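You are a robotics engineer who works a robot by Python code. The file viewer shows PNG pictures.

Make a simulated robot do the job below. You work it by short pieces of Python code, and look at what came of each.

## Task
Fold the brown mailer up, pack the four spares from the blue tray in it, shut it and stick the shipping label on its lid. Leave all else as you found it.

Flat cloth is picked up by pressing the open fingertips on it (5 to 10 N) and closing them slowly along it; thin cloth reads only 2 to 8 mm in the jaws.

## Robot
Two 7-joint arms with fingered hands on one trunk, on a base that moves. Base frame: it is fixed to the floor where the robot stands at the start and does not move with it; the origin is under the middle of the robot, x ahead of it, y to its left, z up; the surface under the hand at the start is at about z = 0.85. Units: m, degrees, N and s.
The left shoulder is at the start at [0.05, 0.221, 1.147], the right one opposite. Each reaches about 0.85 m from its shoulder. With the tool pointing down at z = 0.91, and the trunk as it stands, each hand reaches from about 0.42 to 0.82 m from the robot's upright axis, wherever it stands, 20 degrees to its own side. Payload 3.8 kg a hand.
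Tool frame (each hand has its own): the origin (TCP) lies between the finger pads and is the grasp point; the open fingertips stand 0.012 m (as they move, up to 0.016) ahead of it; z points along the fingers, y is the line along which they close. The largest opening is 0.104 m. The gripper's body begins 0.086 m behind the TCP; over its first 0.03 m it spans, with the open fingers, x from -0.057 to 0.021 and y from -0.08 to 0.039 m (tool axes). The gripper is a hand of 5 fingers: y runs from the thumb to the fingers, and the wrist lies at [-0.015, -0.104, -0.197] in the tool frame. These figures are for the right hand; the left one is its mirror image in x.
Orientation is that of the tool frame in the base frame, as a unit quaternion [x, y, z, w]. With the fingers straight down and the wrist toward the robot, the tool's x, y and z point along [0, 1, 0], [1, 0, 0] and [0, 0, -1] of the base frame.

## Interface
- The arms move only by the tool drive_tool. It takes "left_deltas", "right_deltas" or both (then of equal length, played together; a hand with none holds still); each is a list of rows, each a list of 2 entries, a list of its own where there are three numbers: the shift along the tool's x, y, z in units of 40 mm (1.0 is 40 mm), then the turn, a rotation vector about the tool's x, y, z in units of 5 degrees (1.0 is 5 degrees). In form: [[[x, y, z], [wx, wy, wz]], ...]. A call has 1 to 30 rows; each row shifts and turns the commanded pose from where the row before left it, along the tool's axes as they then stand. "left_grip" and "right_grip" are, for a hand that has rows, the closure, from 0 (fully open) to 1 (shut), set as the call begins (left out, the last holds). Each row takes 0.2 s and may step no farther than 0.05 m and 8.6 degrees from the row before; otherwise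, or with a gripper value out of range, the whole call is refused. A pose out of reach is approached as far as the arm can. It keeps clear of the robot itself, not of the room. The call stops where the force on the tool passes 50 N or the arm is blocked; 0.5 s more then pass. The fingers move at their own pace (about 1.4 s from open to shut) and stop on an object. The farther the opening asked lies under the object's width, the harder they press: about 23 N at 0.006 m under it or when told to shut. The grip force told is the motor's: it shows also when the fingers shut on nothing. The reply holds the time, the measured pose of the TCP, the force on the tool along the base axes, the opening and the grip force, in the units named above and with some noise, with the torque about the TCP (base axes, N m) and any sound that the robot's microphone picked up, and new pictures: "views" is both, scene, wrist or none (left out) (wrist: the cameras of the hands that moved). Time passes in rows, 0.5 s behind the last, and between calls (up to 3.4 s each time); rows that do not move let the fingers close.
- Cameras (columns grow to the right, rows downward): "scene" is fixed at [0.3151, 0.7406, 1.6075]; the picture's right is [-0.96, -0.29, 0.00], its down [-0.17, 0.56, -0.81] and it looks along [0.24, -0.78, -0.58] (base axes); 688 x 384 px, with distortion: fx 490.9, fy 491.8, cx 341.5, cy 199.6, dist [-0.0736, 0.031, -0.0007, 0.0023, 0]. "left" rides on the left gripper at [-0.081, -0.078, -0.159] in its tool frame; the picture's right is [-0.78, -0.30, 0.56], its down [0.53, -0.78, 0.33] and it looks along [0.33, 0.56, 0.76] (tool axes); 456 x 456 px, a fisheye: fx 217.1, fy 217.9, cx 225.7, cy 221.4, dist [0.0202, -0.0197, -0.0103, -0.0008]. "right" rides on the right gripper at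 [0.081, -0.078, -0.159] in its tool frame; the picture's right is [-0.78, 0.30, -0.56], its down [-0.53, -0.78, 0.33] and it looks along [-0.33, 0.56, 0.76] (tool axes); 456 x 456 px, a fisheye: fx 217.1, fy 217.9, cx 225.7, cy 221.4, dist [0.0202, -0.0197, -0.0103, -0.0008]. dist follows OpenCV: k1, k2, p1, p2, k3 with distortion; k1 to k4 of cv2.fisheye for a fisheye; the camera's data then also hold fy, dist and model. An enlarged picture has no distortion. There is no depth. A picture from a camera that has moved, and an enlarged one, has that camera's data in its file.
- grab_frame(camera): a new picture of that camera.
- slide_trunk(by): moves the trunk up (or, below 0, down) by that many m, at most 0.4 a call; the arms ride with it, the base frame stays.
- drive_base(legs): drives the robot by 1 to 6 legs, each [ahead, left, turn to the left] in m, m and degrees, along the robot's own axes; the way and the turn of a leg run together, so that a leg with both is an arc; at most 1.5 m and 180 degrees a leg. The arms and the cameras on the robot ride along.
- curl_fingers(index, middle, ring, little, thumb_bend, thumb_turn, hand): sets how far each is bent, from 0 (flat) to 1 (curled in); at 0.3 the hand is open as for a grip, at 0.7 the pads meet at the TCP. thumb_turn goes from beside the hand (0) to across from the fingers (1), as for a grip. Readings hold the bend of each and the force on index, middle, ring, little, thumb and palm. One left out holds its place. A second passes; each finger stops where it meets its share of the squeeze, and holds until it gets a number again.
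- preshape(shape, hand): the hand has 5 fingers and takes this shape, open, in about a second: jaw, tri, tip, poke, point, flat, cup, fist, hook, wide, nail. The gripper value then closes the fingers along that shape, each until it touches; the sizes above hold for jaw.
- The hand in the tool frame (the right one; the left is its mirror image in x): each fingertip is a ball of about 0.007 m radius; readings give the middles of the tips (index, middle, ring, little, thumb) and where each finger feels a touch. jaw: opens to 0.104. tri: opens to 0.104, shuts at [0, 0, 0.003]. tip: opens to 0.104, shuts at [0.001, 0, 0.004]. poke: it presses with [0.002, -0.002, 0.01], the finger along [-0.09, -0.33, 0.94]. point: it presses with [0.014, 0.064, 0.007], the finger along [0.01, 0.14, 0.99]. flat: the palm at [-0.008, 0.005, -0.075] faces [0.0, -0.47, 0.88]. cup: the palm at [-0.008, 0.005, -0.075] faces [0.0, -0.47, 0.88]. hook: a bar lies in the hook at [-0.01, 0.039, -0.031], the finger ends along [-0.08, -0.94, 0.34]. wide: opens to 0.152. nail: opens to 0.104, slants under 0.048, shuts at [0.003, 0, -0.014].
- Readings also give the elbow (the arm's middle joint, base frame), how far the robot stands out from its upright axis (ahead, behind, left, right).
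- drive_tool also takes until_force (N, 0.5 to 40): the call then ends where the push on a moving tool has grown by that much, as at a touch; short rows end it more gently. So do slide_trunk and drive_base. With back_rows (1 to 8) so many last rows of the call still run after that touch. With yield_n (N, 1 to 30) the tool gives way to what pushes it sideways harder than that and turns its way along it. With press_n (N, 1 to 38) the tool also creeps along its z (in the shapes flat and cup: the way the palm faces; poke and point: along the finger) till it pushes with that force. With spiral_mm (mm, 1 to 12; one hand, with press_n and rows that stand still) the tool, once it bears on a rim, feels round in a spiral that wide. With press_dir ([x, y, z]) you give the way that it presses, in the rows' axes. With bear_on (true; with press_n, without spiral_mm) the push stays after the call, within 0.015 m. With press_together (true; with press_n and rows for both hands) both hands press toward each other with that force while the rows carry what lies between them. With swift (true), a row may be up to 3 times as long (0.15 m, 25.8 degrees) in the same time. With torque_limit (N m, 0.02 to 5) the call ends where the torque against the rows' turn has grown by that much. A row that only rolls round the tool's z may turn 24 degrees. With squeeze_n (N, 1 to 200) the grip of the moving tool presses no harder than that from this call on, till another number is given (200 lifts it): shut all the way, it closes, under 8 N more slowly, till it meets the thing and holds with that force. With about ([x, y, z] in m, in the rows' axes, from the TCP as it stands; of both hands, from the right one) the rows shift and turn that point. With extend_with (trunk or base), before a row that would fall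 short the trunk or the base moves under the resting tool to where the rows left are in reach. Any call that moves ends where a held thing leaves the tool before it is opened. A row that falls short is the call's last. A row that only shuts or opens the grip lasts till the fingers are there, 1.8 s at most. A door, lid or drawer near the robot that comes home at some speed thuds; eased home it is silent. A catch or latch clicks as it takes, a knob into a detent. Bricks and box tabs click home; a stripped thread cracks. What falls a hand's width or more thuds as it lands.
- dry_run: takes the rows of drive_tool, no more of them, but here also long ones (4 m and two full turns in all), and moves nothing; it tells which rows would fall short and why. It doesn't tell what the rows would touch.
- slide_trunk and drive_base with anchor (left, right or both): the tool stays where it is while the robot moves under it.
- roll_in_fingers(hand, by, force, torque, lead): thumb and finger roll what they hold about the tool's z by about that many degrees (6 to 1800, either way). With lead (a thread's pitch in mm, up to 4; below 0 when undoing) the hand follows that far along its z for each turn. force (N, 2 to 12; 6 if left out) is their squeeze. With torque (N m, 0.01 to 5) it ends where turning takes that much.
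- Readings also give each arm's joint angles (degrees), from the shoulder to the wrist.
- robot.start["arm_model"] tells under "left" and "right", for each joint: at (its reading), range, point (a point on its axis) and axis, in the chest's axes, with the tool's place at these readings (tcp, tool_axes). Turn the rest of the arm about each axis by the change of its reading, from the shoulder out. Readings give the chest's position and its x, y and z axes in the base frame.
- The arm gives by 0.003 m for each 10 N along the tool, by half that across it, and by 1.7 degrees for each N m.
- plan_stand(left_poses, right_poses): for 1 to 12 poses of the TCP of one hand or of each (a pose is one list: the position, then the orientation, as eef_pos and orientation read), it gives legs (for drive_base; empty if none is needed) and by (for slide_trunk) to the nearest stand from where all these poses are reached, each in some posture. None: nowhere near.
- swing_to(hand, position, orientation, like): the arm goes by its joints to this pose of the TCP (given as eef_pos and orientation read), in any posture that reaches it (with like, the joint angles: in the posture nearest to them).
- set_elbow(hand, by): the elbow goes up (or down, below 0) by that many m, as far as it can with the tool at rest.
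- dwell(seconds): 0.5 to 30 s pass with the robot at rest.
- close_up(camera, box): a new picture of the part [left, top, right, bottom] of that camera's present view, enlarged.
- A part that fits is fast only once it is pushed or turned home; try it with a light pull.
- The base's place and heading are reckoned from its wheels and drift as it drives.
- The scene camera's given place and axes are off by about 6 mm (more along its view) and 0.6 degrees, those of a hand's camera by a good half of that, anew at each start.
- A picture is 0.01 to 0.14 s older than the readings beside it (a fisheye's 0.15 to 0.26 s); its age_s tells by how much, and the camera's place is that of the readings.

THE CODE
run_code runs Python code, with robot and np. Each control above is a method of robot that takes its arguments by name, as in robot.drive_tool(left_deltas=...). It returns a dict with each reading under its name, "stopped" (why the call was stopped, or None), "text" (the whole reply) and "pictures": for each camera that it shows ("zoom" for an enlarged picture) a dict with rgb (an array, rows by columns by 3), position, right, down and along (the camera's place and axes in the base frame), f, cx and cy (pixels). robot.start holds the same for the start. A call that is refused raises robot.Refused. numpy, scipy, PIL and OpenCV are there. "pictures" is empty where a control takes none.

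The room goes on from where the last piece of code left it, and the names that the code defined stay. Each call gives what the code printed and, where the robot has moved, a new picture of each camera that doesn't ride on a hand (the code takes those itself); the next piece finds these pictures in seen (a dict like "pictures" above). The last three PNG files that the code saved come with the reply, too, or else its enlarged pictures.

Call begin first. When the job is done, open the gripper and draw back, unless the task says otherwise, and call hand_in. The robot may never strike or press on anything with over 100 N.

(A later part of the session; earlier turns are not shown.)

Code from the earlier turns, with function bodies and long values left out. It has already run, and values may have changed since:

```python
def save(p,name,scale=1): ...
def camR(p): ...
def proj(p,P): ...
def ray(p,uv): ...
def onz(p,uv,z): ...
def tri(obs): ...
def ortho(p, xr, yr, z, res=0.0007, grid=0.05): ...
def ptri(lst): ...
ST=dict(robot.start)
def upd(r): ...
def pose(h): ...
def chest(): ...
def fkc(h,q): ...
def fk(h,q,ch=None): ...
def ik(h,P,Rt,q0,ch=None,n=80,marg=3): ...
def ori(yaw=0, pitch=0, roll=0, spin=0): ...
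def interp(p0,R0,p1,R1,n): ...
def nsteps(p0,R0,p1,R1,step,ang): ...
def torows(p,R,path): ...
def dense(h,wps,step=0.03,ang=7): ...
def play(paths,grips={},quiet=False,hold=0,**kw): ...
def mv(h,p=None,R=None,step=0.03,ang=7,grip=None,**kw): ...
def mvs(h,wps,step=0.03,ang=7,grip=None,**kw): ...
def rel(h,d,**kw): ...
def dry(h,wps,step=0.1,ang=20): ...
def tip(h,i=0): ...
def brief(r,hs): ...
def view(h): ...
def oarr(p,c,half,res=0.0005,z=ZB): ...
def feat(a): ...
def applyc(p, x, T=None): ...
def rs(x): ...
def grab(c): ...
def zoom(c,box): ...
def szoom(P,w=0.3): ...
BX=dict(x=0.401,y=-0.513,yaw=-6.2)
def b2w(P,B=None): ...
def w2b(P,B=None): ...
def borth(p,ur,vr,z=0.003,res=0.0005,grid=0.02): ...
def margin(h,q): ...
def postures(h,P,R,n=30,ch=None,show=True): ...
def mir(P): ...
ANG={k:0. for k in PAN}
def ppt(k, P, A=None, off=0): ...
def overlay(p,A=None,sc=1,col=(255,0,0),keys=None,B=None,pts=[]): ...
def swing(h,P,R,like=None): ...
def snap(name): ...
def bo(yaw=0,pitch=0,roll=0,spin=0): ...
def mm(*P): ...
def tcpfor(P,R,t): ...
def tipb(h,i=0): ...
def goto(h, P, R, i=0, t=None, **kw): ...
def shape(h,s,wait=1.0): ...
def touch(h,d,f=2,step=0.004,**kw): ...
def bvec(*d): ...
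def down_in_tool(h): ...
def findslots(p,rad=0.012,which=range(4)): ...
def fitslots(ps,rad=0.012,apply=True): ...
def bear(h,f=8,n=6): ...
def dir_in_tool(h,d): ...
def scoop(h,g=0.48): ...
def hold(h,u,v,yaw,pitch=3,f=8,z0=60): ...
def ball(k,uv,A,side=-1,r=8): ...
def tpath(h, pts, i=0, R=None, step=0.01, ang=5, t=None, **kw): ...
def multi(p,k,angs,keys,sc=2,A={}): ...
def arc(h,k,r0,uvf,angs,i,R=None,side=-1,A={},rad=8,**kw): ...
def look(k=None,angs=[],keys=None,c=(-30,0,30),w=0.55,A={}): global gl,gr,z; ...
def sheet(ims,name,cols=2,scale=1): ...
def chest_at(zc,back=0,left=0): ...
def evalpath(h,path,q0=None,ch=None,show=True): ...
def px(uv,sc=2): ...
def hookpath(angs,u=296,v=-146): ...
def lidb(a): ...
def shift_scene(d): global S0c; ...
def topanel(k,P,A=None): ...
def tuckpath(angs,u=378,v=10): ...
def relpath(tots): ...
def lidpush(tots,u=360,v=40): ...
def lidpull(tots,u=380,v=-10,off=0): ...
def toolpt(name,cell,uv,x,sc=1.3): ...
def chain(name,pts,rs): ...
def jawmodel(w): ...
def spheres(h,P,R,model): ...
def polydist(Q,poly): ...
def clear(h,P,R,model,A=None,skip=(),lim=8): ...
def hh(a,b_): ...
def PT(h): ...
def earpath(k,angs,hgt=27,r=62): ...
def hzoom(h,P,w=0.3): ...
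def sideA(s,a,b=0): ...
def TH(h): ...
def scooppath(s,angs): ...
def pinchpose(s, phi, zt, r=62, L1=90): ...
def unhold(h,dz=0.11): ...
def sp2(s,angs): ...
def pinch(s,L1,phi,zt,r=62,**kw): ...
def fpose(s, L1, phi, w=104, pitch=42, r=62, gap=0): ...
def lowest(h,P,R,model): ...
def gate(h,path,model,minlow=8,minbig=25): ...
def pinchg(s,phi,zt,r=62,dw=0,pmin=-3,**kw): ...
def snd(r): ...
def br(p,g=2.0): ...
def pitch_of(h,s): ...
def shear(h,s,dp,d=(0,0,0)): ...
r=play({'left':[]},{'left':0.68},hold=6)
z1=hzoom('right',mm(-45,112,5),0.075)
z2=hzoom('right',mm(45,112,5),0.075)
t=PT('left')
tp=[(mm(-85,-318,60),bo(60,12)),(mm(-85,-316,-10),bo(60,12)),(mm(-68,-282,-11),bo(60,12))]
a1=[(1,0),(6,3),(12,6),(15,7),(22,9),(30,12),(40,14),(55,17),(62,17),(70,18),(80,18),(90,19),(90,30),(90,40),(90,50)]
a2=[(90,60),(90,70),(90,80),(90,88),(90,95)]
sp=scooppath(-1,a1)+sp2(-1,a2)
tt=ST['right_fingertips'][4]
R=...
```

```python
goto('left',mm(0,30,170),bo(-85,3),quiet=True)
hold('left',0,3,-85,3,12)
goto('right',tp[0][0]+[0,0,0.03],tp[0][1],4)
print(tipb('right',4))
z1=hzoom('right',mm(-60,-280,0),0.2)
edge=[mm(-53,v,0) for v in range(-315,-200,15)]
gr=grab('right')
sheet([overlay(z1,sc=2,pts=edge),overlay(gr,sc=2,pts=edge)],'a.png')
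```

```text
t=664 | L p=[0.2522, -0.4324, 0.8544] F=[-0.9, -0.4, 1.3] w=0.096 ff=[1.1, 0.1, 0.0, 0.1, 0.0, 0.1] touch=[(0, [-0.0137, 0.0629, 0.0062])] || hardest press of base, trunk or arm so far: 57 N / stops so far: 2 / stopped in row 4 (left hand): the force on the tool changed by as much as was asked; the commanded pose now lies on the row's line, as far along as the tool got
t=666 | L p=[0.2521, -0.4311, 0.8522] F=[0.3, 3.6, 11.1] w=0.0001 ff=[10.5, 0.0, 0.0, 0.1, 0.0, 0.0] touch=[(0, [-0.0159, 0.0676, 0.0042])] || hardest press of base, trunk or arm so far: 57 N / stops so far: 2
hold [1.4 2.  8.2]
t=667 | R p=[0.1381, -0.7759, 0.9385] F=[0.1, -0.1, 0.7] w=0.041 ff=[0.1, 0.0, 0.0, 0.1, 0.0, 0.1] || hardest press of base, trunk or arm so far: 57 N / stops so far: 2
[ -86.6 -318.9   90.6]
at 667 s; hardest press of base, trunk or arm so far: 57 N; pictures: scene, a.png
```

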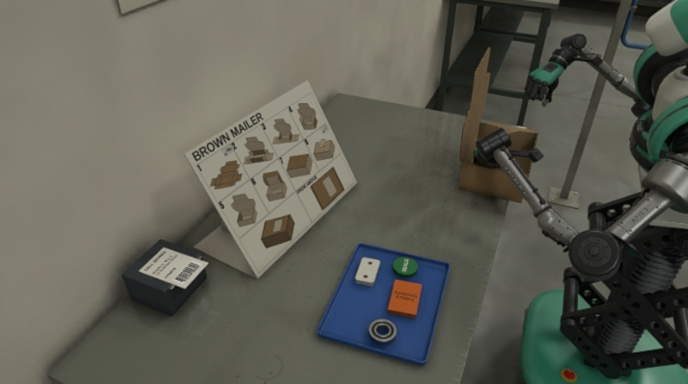

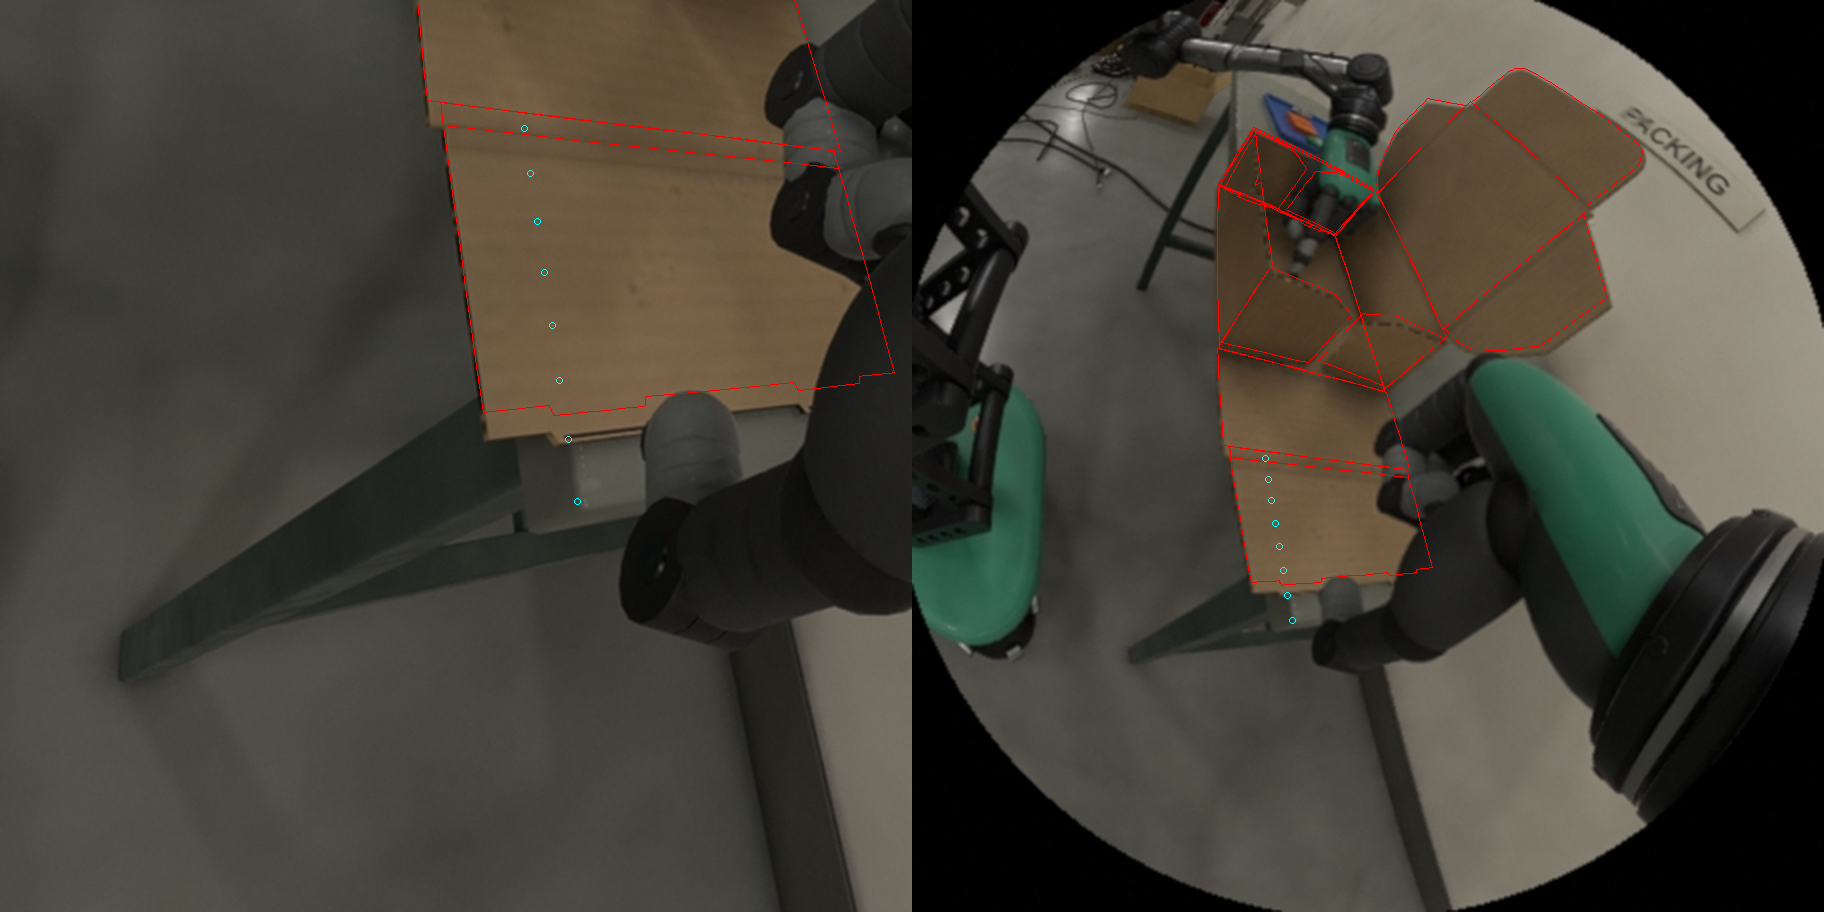

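```python
a=borth(gr,(-0.12,0.12),(-0.34,-0.1),0.003,0.0003,0.02)
gl=grab('left');sc_=szoom(mm(0,-100,0),0.35)
sheet([a,overlay(gl,sc=2)],'a.png');overlay(sc_,sc=2).save('b.png')
```

```text
at 667 s; hardest press of base, trunk or arm so far: 57 N; pictures: a.png, b.png
```

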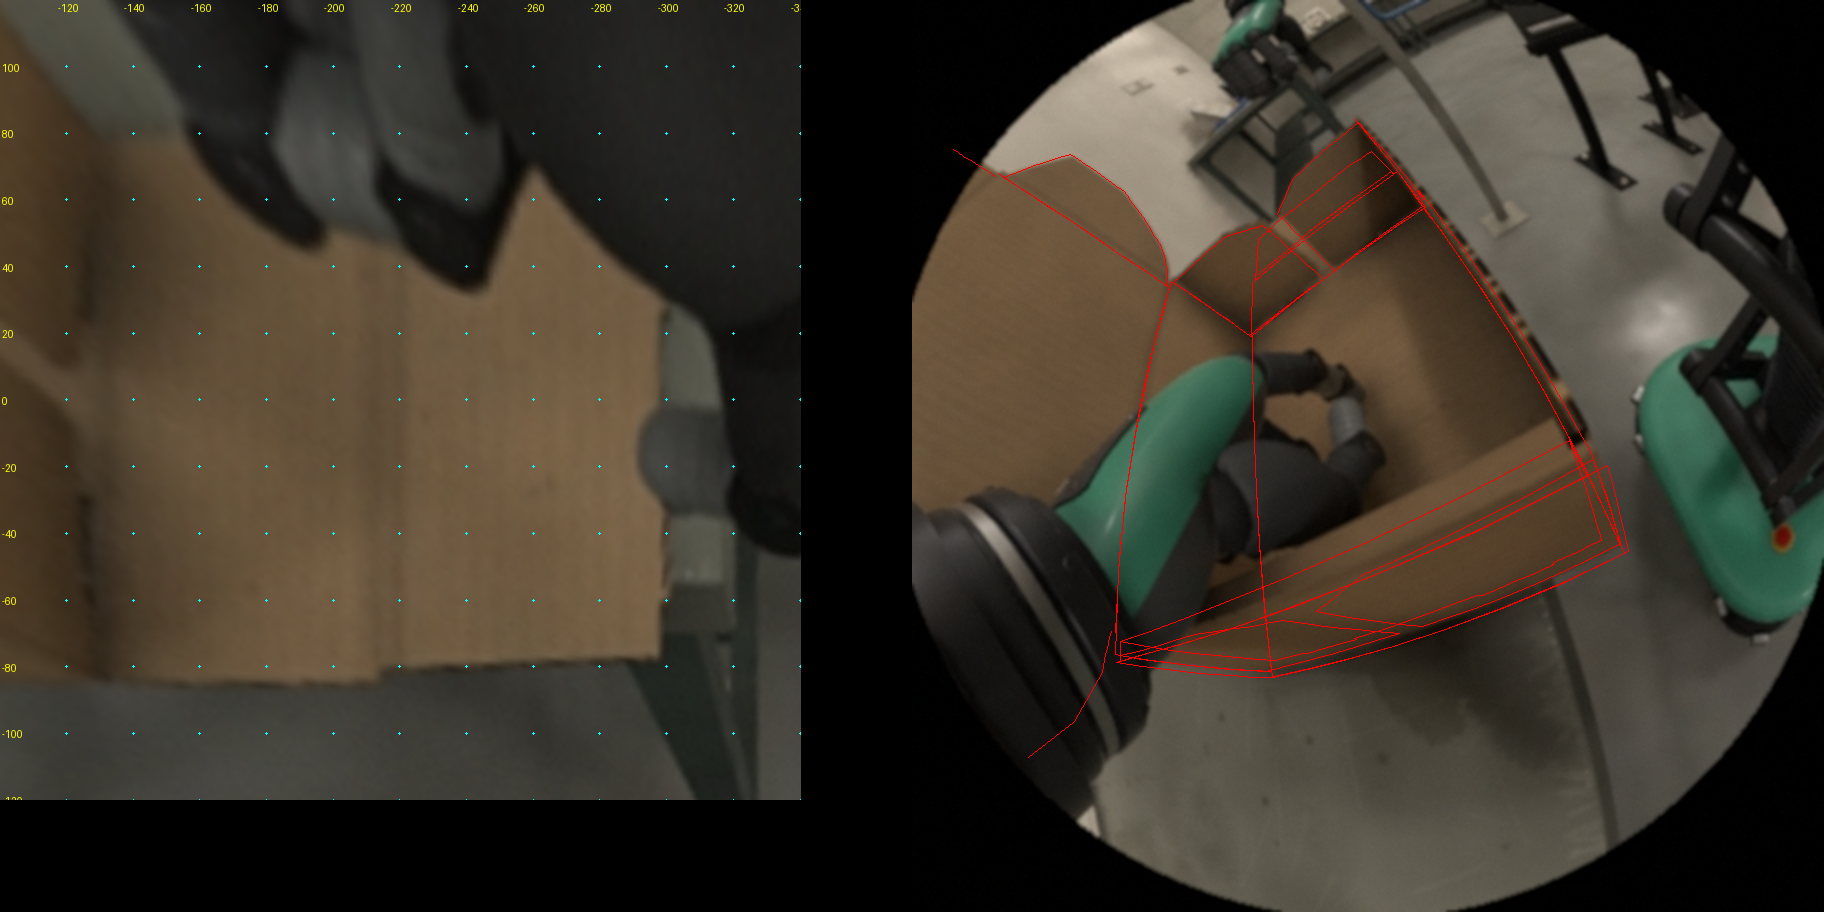

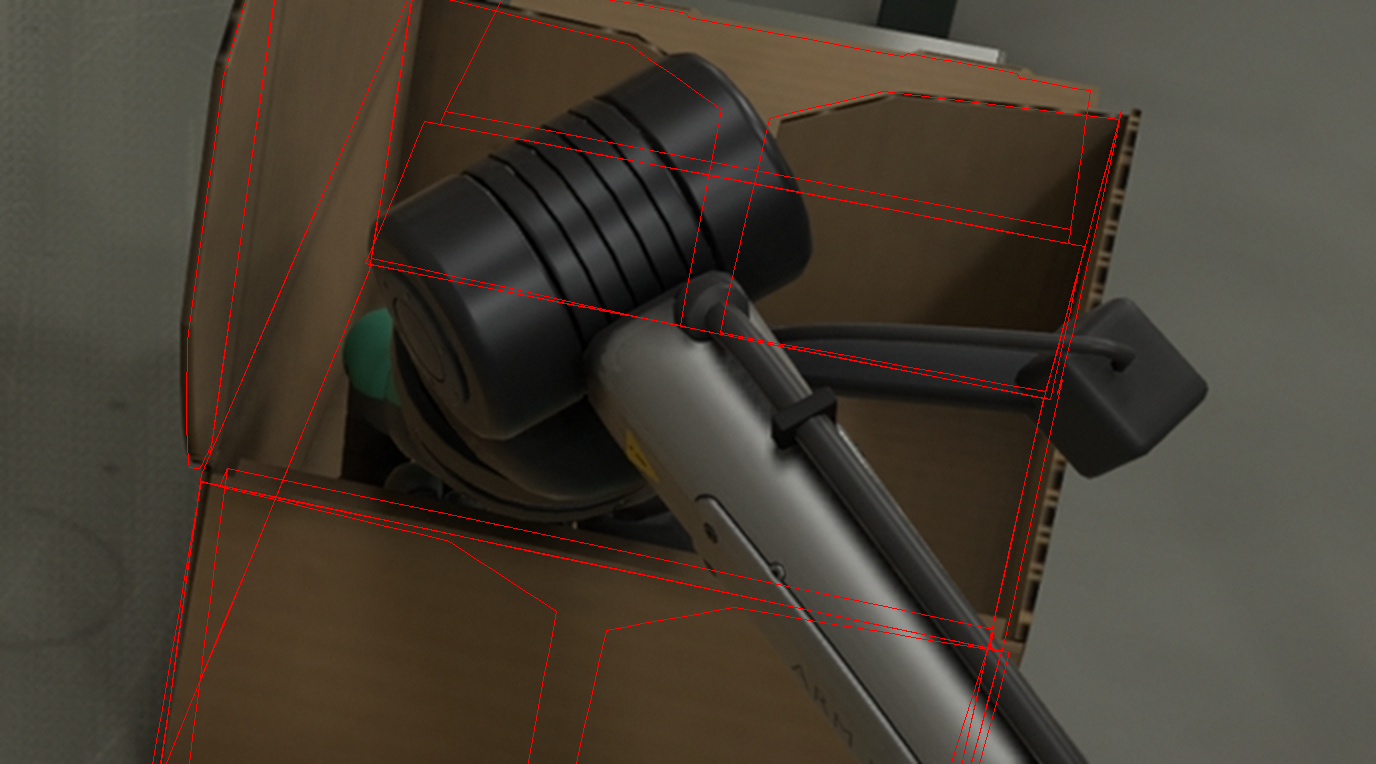

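```python
def bshift(du,dv,dyaw=0):
    d=bvec(du,dv,0);BX['x']+=d[0];BX['y']+=d[1];BX['yaw']+=dyaw
bshift(-1.5,-5)
tp=[(mm(-85,-318,60),bo(60,12)),(mm(-85,-316,-10),bo(60,12)),(mm(-68,-283,-11),bo(60,12))]
r=tpath('right',tp[:2],4,step=0.01,until_force=4);print(tipb('right',4))
if not r['stopped']:
    r=tpath('right',tp[2:],4,step=0.005,until_force=4);print(tipb('right',4))
if not r['stopped']:
    r=tpath('right',scooppath(-1,a1[:4]),4,step=0.005,until_force=8);print(tipb('right',4))
gr=grab('right');gl=grab('left');sheet([overlay(g,sideA(-1,15,7),sc=2) for g in(gl,gr)],'b.png')
```

```text
t=672 | R p=[0.1398, -0.7799, 0.8374] F=[1.3, 0.6, 0.3] w=0.041 ff=[0.1, 0.1, 0.0, 0.1, 0.0, 0.1] || hardest press of base, trunk or arm so far: 57 N / stops so far: 2
[ -83.  -317.7  -10.6]
t=674 | R p=[0.1589, -0.7457, 0.8383] F=[-0.3, 0.5, 0.3] w=0.041 ff=[0.0, 0.1, 0.0, 0.1, 0.2, 0.0] || hardest press of base, trunk or arm so far: 57 N / stops so far: 2
[ -67.5 -281.7   -9.7]
t=678 | R p=[0.1681, -0.74, 0.8883] F=[0.1, -1.0, -1.5] w=0.0411 ff=[0.0, 0.1, 0.0, 0.1, 0.9, 0.0] touch=[(4, [0.0018, -0.031, -0.0161])] || hardest press of base, trunk or arm so far: 57 N / stops so far: 2
[ -56.5 -276.4   40.1]
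at 678 s; hardest press of base, trunk or arm so far: 57 N; pictures: scene, b.png
```

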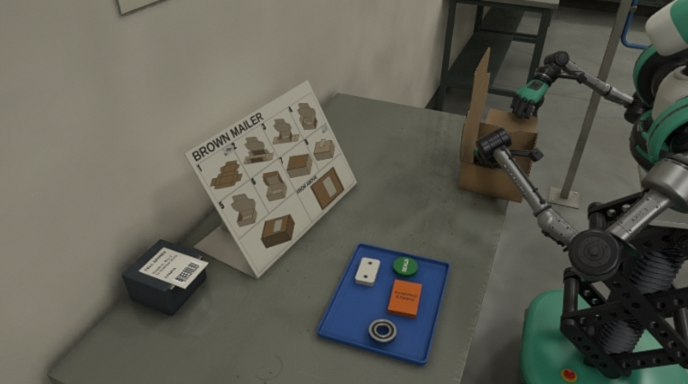

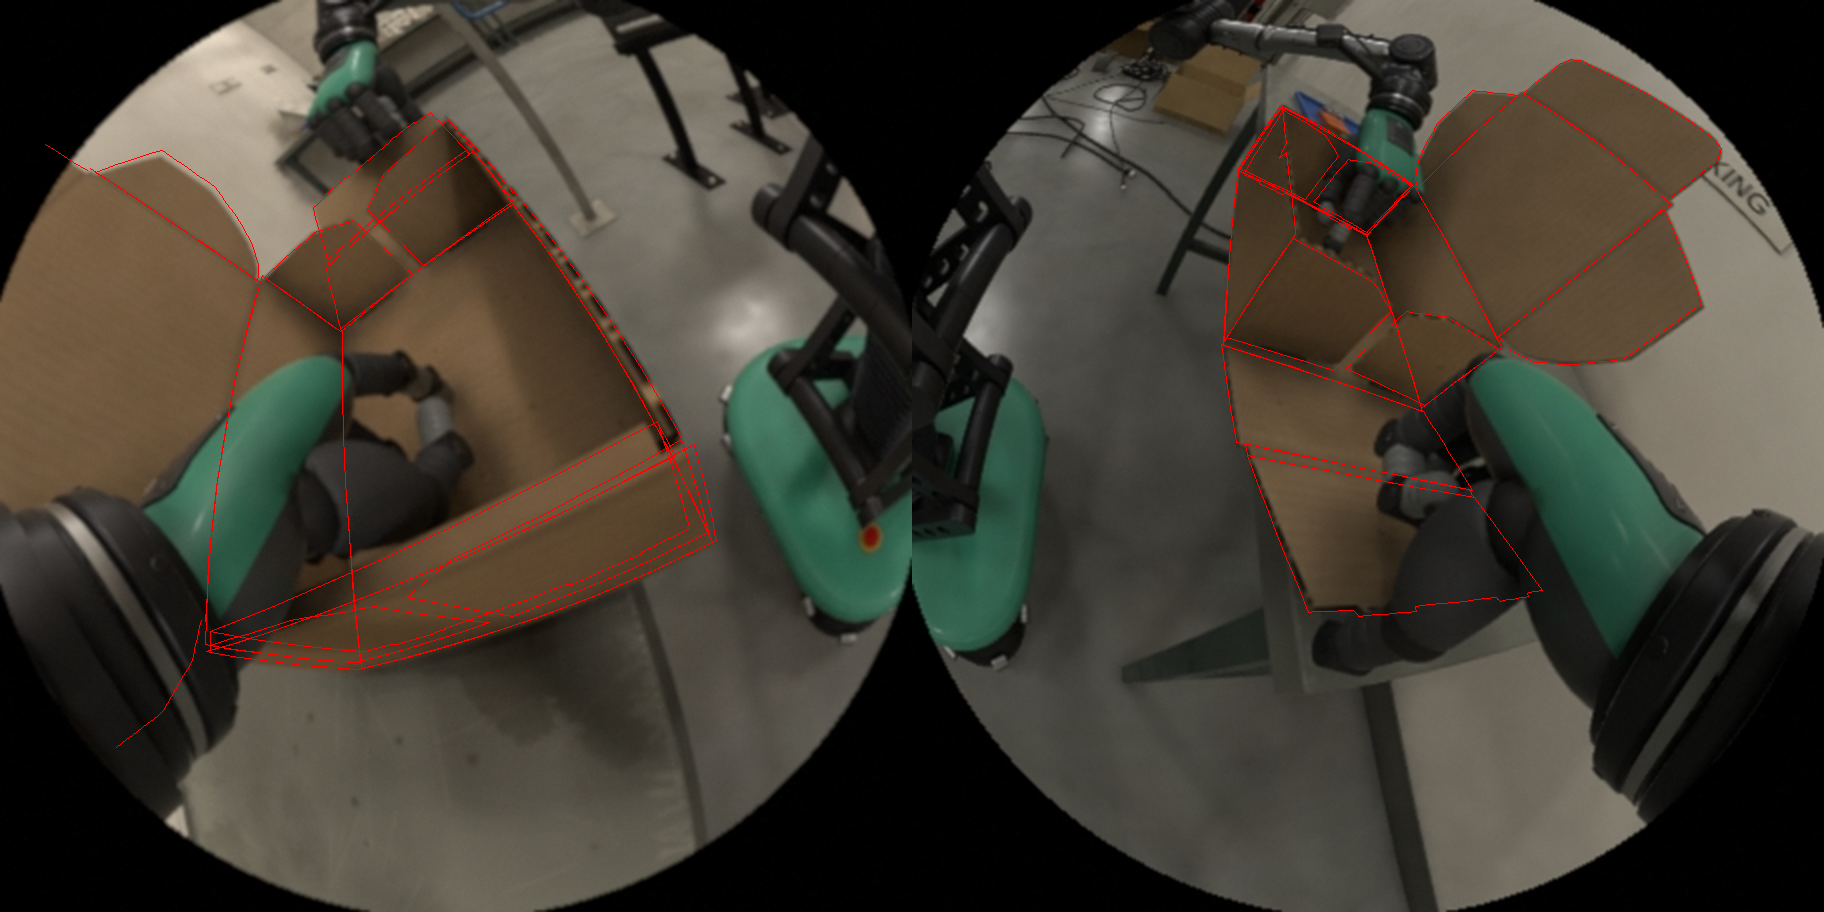

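```python
r=tpath('right',scooppath(-1,[(22,9),(30,12),(40,14),(45,15)]),4,step=0.006,until_force=8);print(tipb('right',4))
z1=szoom(mm(80,-170,110),0.25);gl=grab('left');gr=grab('right');A=sideA(-1,45,15)
overlay(z1,A,sc=2,keys=['WR','R1','R2','R3','lid']).save('a.png')
sheet([overlay(g,A,sc=2) for g in(gl,gr)],'b.png')
```

```text
t=682 | R p=[0.2163, -0.6932, 0.9657] F=[-0.4, -0.3, -0.2] w=0.0412 ff=[0.0, 0.1, 0.1, 0.0, 0.9, 0.0] touch=[(4, [0.0012, -0.0285, -0.0119])] || hardest press of base, trunk or arm so far: 57 N / stops so far: 2
[   1.  -228.6  117. ]
at 683 s; hardest press of base, trunk or arm so far: 57 N; pictures: scene, a.png, b.png
```

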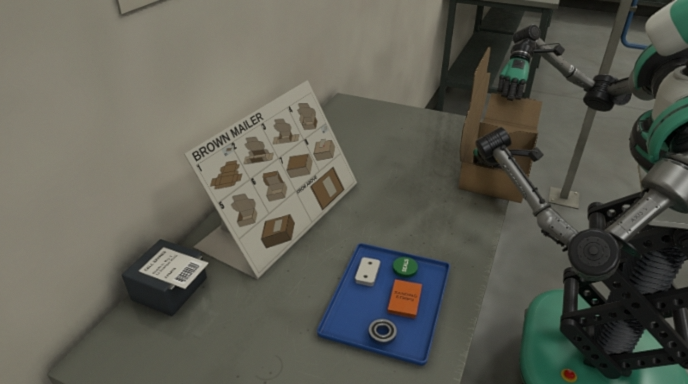

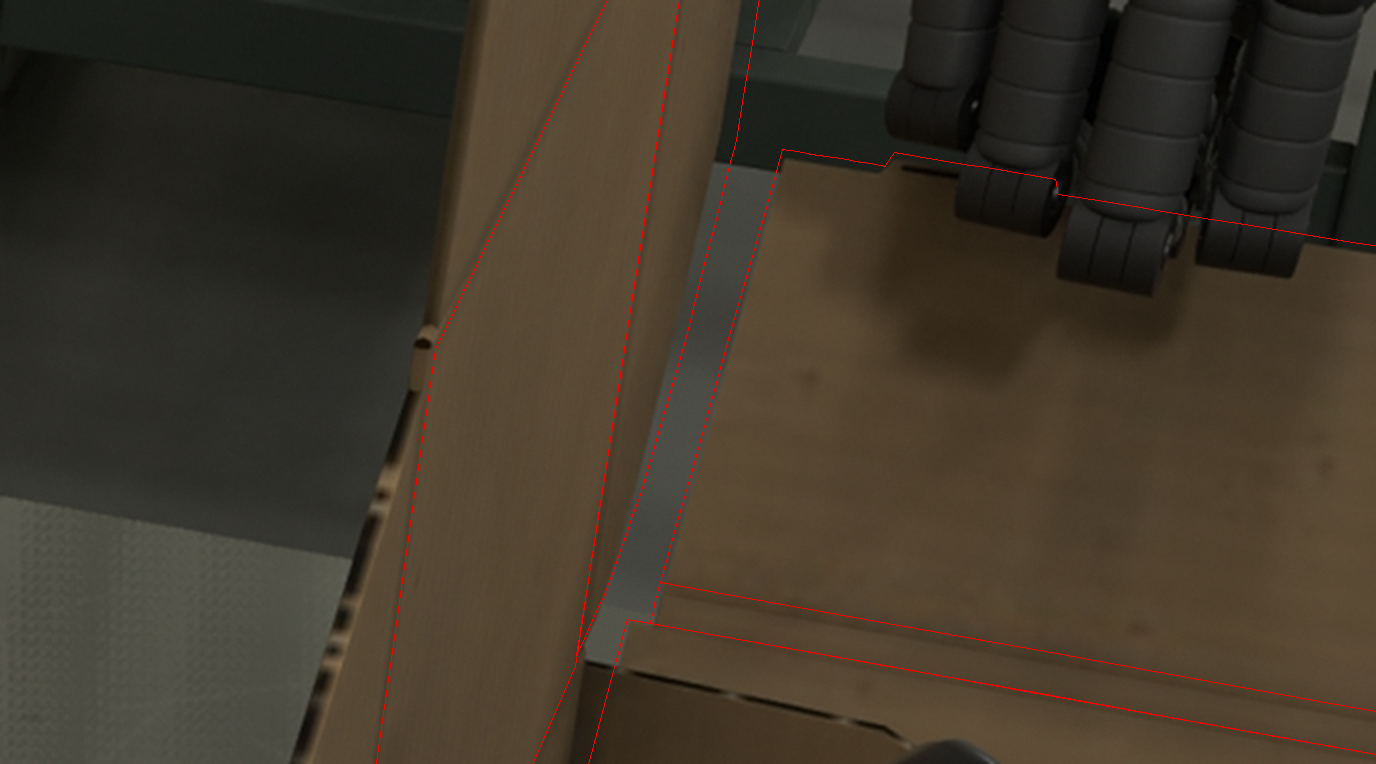

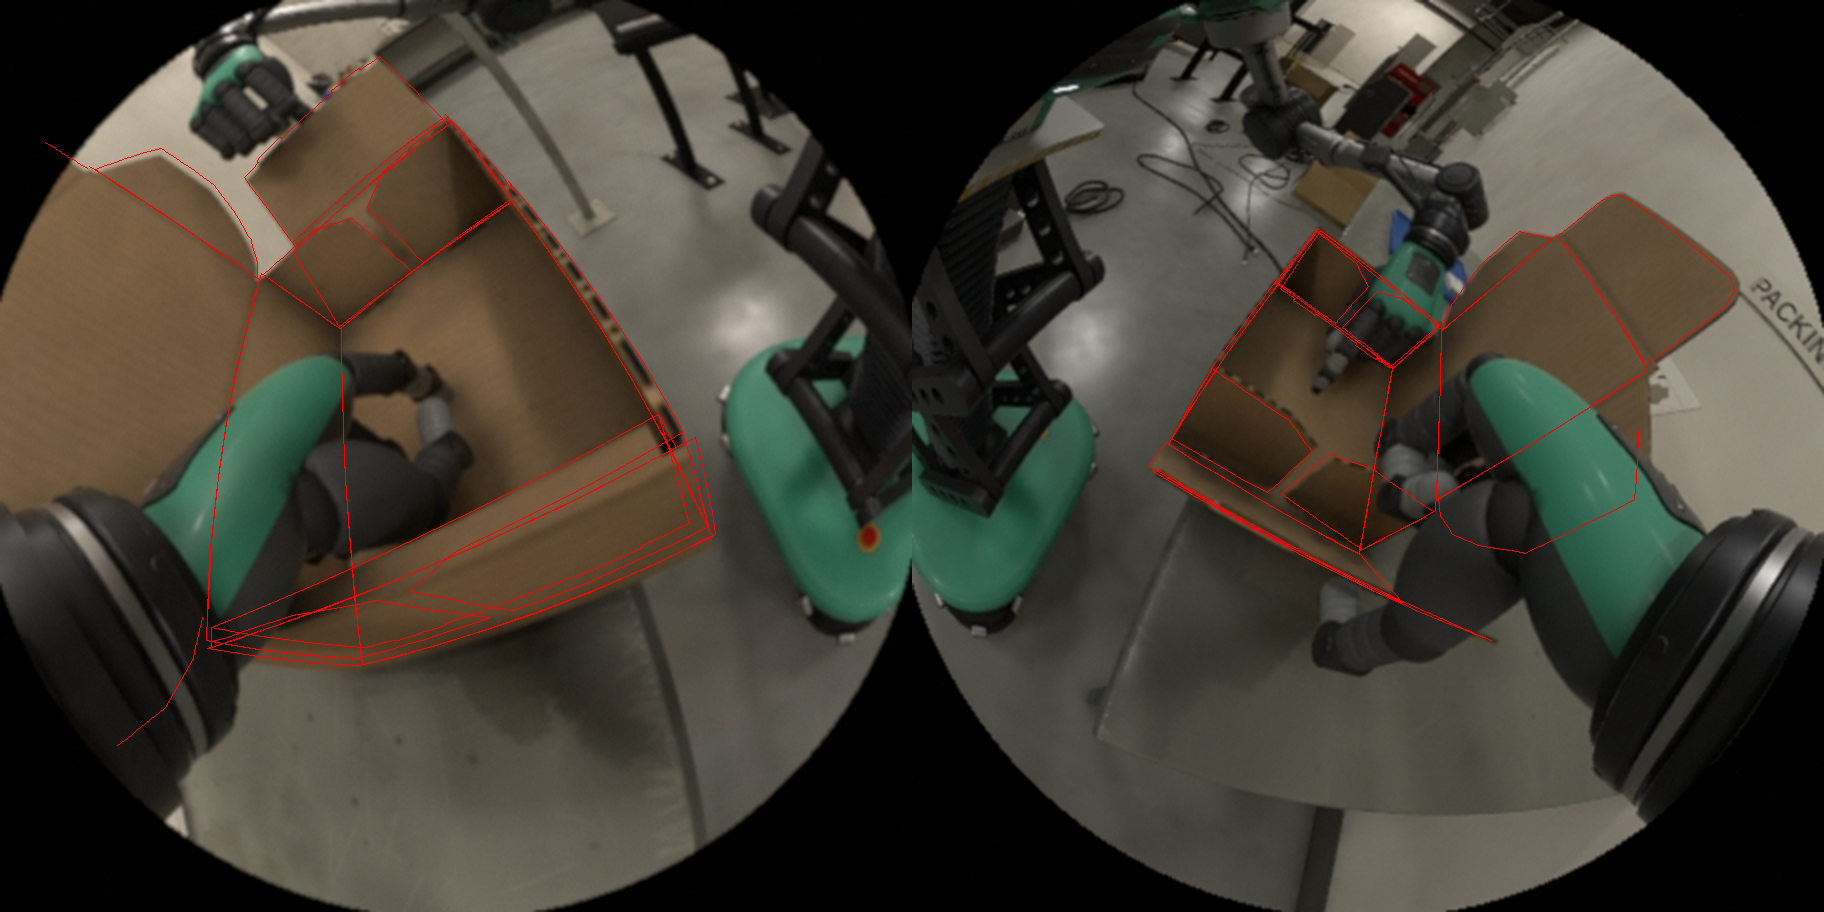

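```python
r=tpath('right',scooppath(-1,[(55,17),(62,17),(70,18),(80,18),(90,19)]),4,step=0.006,until_force=6);print(tipb('right',4))
if not r['stopped']:
    r=tpath('right',scooppath(-1,[(90,30),(90,40),(90,50)]),4,step=0.006,until_force=8);print(tipb('right',4))
tt=ST['right_fingertips'][4]
for (P,R),a in zip(sp2(-1,a2),a2):print(a,hh(('right',tcpfor(P,R,tt),R,'scoop'),('left',*pose('left'),'point')))
look(None,keys=['base','F','B','R1','R2','R3','WR'],c=(0,-90,70),w=0.4,A=sideA(-1,90,50))
```

```text
t=688 | R p=[0.2288, -0.5759, 1.0065] F=[-0.1, -1.0, -0.3] w=0.0418 ff=[0.0, 0.0, 0.0, 0.1, 1.3, 0.0] touch=[(4, [-0.0039, -0.0311, -0.002])] || hardest press of base, trunk or arm so far: 57 N / stops so far: 2
[   0.9 -110.2  157.8]
t=690 | R p=[0.2302, -0.5445, 0.9841] F=[-0.3, -2.0, 0.8] w=0.0418 ff=[0.0, 0.0, 0.0, 0.1, 2.0, 0.0] touch=[(4, [-0.0031, -0.0313, -0.0009])] || hardest press of base, trunk or arm so far: 57 N / stops so far: 2
[ -0.7 -80.3 136. ]
(90, 60) mid1/palm0 75
(90, 70) mid1/palm0 60
(90, 80) mid1/palm0 46
(90, 88) mid1/palm0 37
(90, 95) mid1/idx0 29
at 690 s; hardest press of base, trunk or arm so far: 57 N; pictures: scene, a.png, b.png
```

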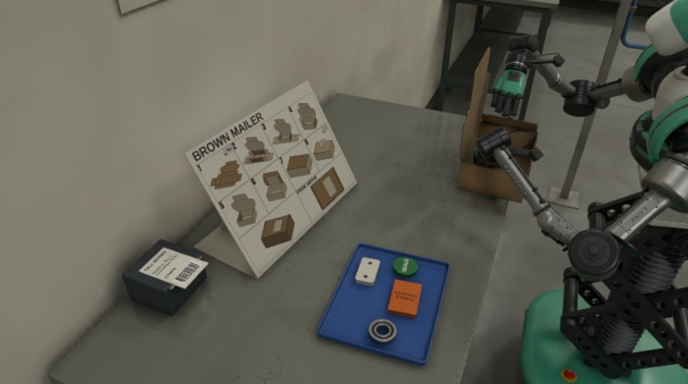

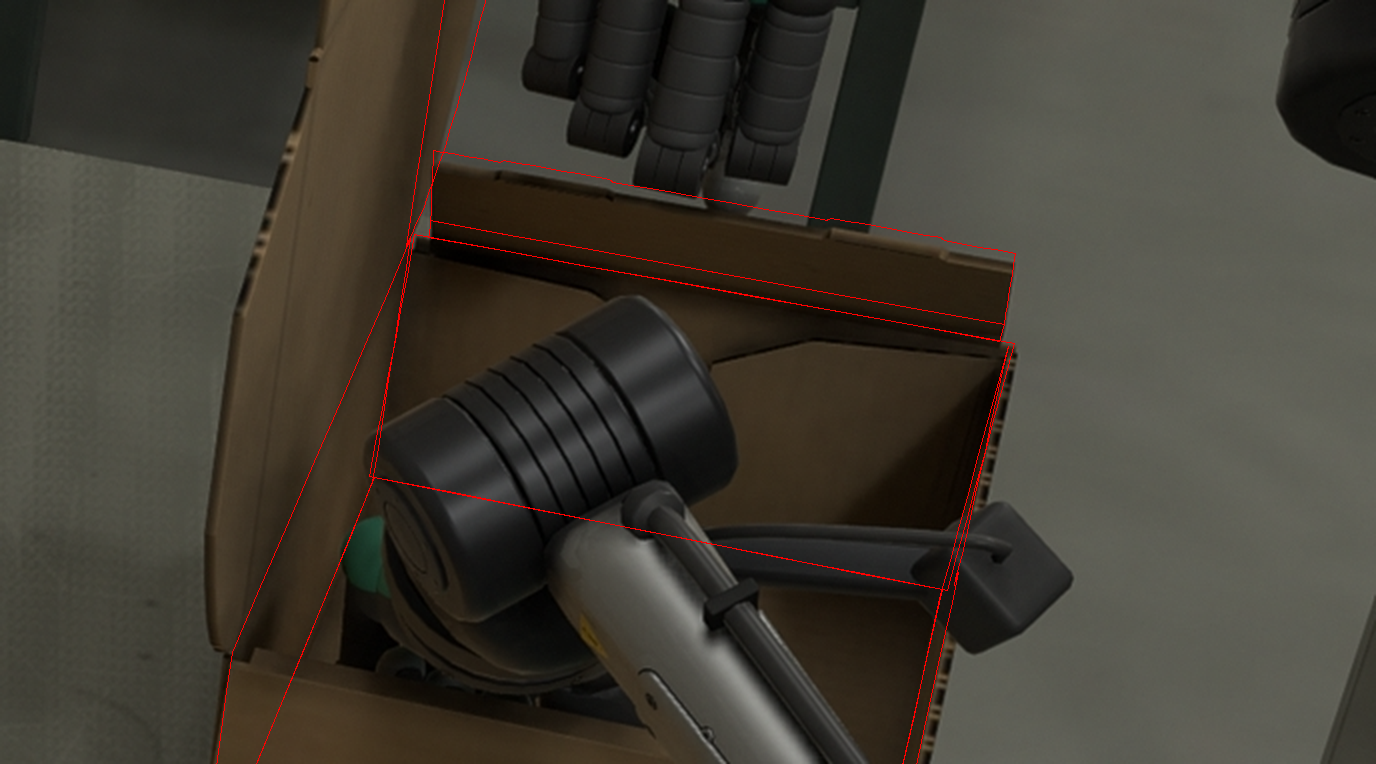

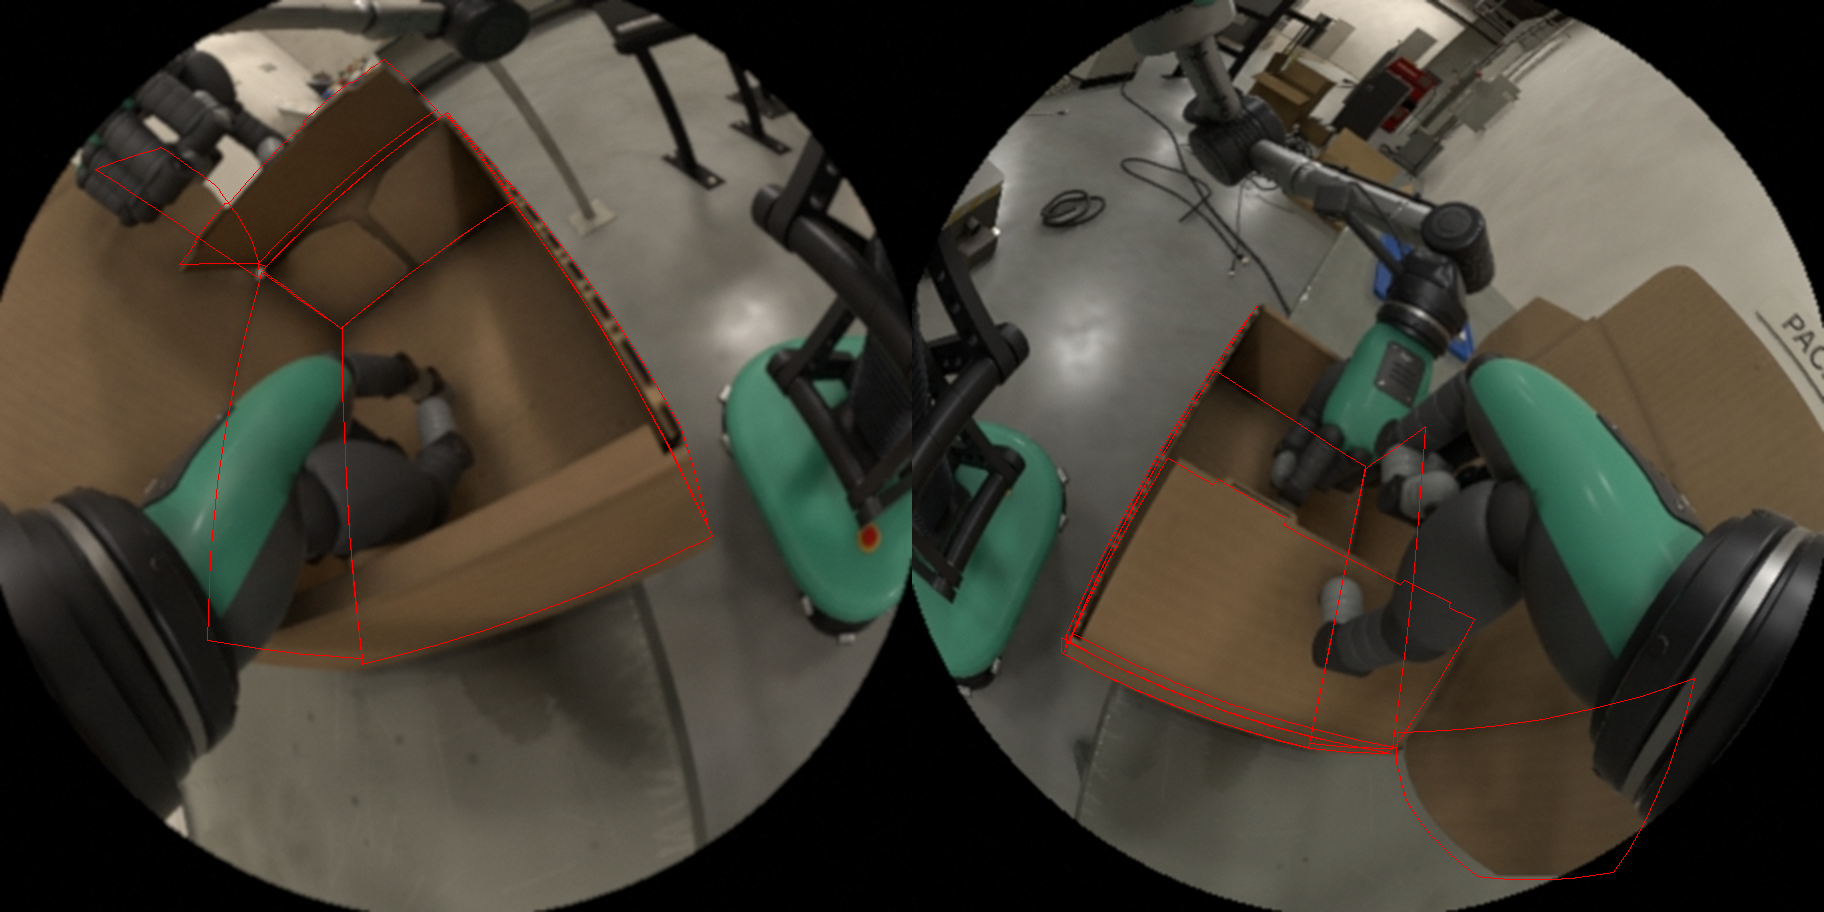

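```python
r=tpath('right',sp2(-1,a2),4,step=0.006,until_force=8);print(tipb('right',4),ST['left_force'])
r=tpath('right',sp2(-1,[(90,80),(90,65),(90,52),(80,50),(70,50),(60,48)]),4,step=0.01);print(tipb('right',4))
goto('right',mm(-12,-200,190),bo(88,15),4,quiet=True)
mv('right',mm(-12,-215,215),bo(90,30),quiet=True)
shape('right','jaw')
look(None,keys=['base','F','B','R1','R2','R3','WR'],c=(0,-90,70),w=0.4,A=sideA(-1,65,50))
```

```text
t=693 | R p=[0.2341, -0.5155, 0.9321] F=[-0.1, 0.3, 1.1] w=0.041 ff=[0.0, 0.1, 0.0, 0.1, 1.3, 0.0] touch=[(4, [-0.0034, -0.0311, -0.0022])] || hardest press of base, trunk or arm so far: 57 N / stops so far: 2
[  1.2 -48.9  92.5] [-0.1, 0.0, 11.1]
t=697 | R p=[0.2214, -0.6181, 0.9916] F=[-0.3, -0.2, -0.4] w=0.041 ff=[0.1, 0.0, 0.0, 0.1, 0.0, 0.0] || hardest press of base, trunk or arm so far: 57 N / stops so far: 2
[  -1.1 -154.2  143.3]
at 701 s; hardest press of base, trunk or arm so far: 57 N; pictures: scene, a.png, b.png
```

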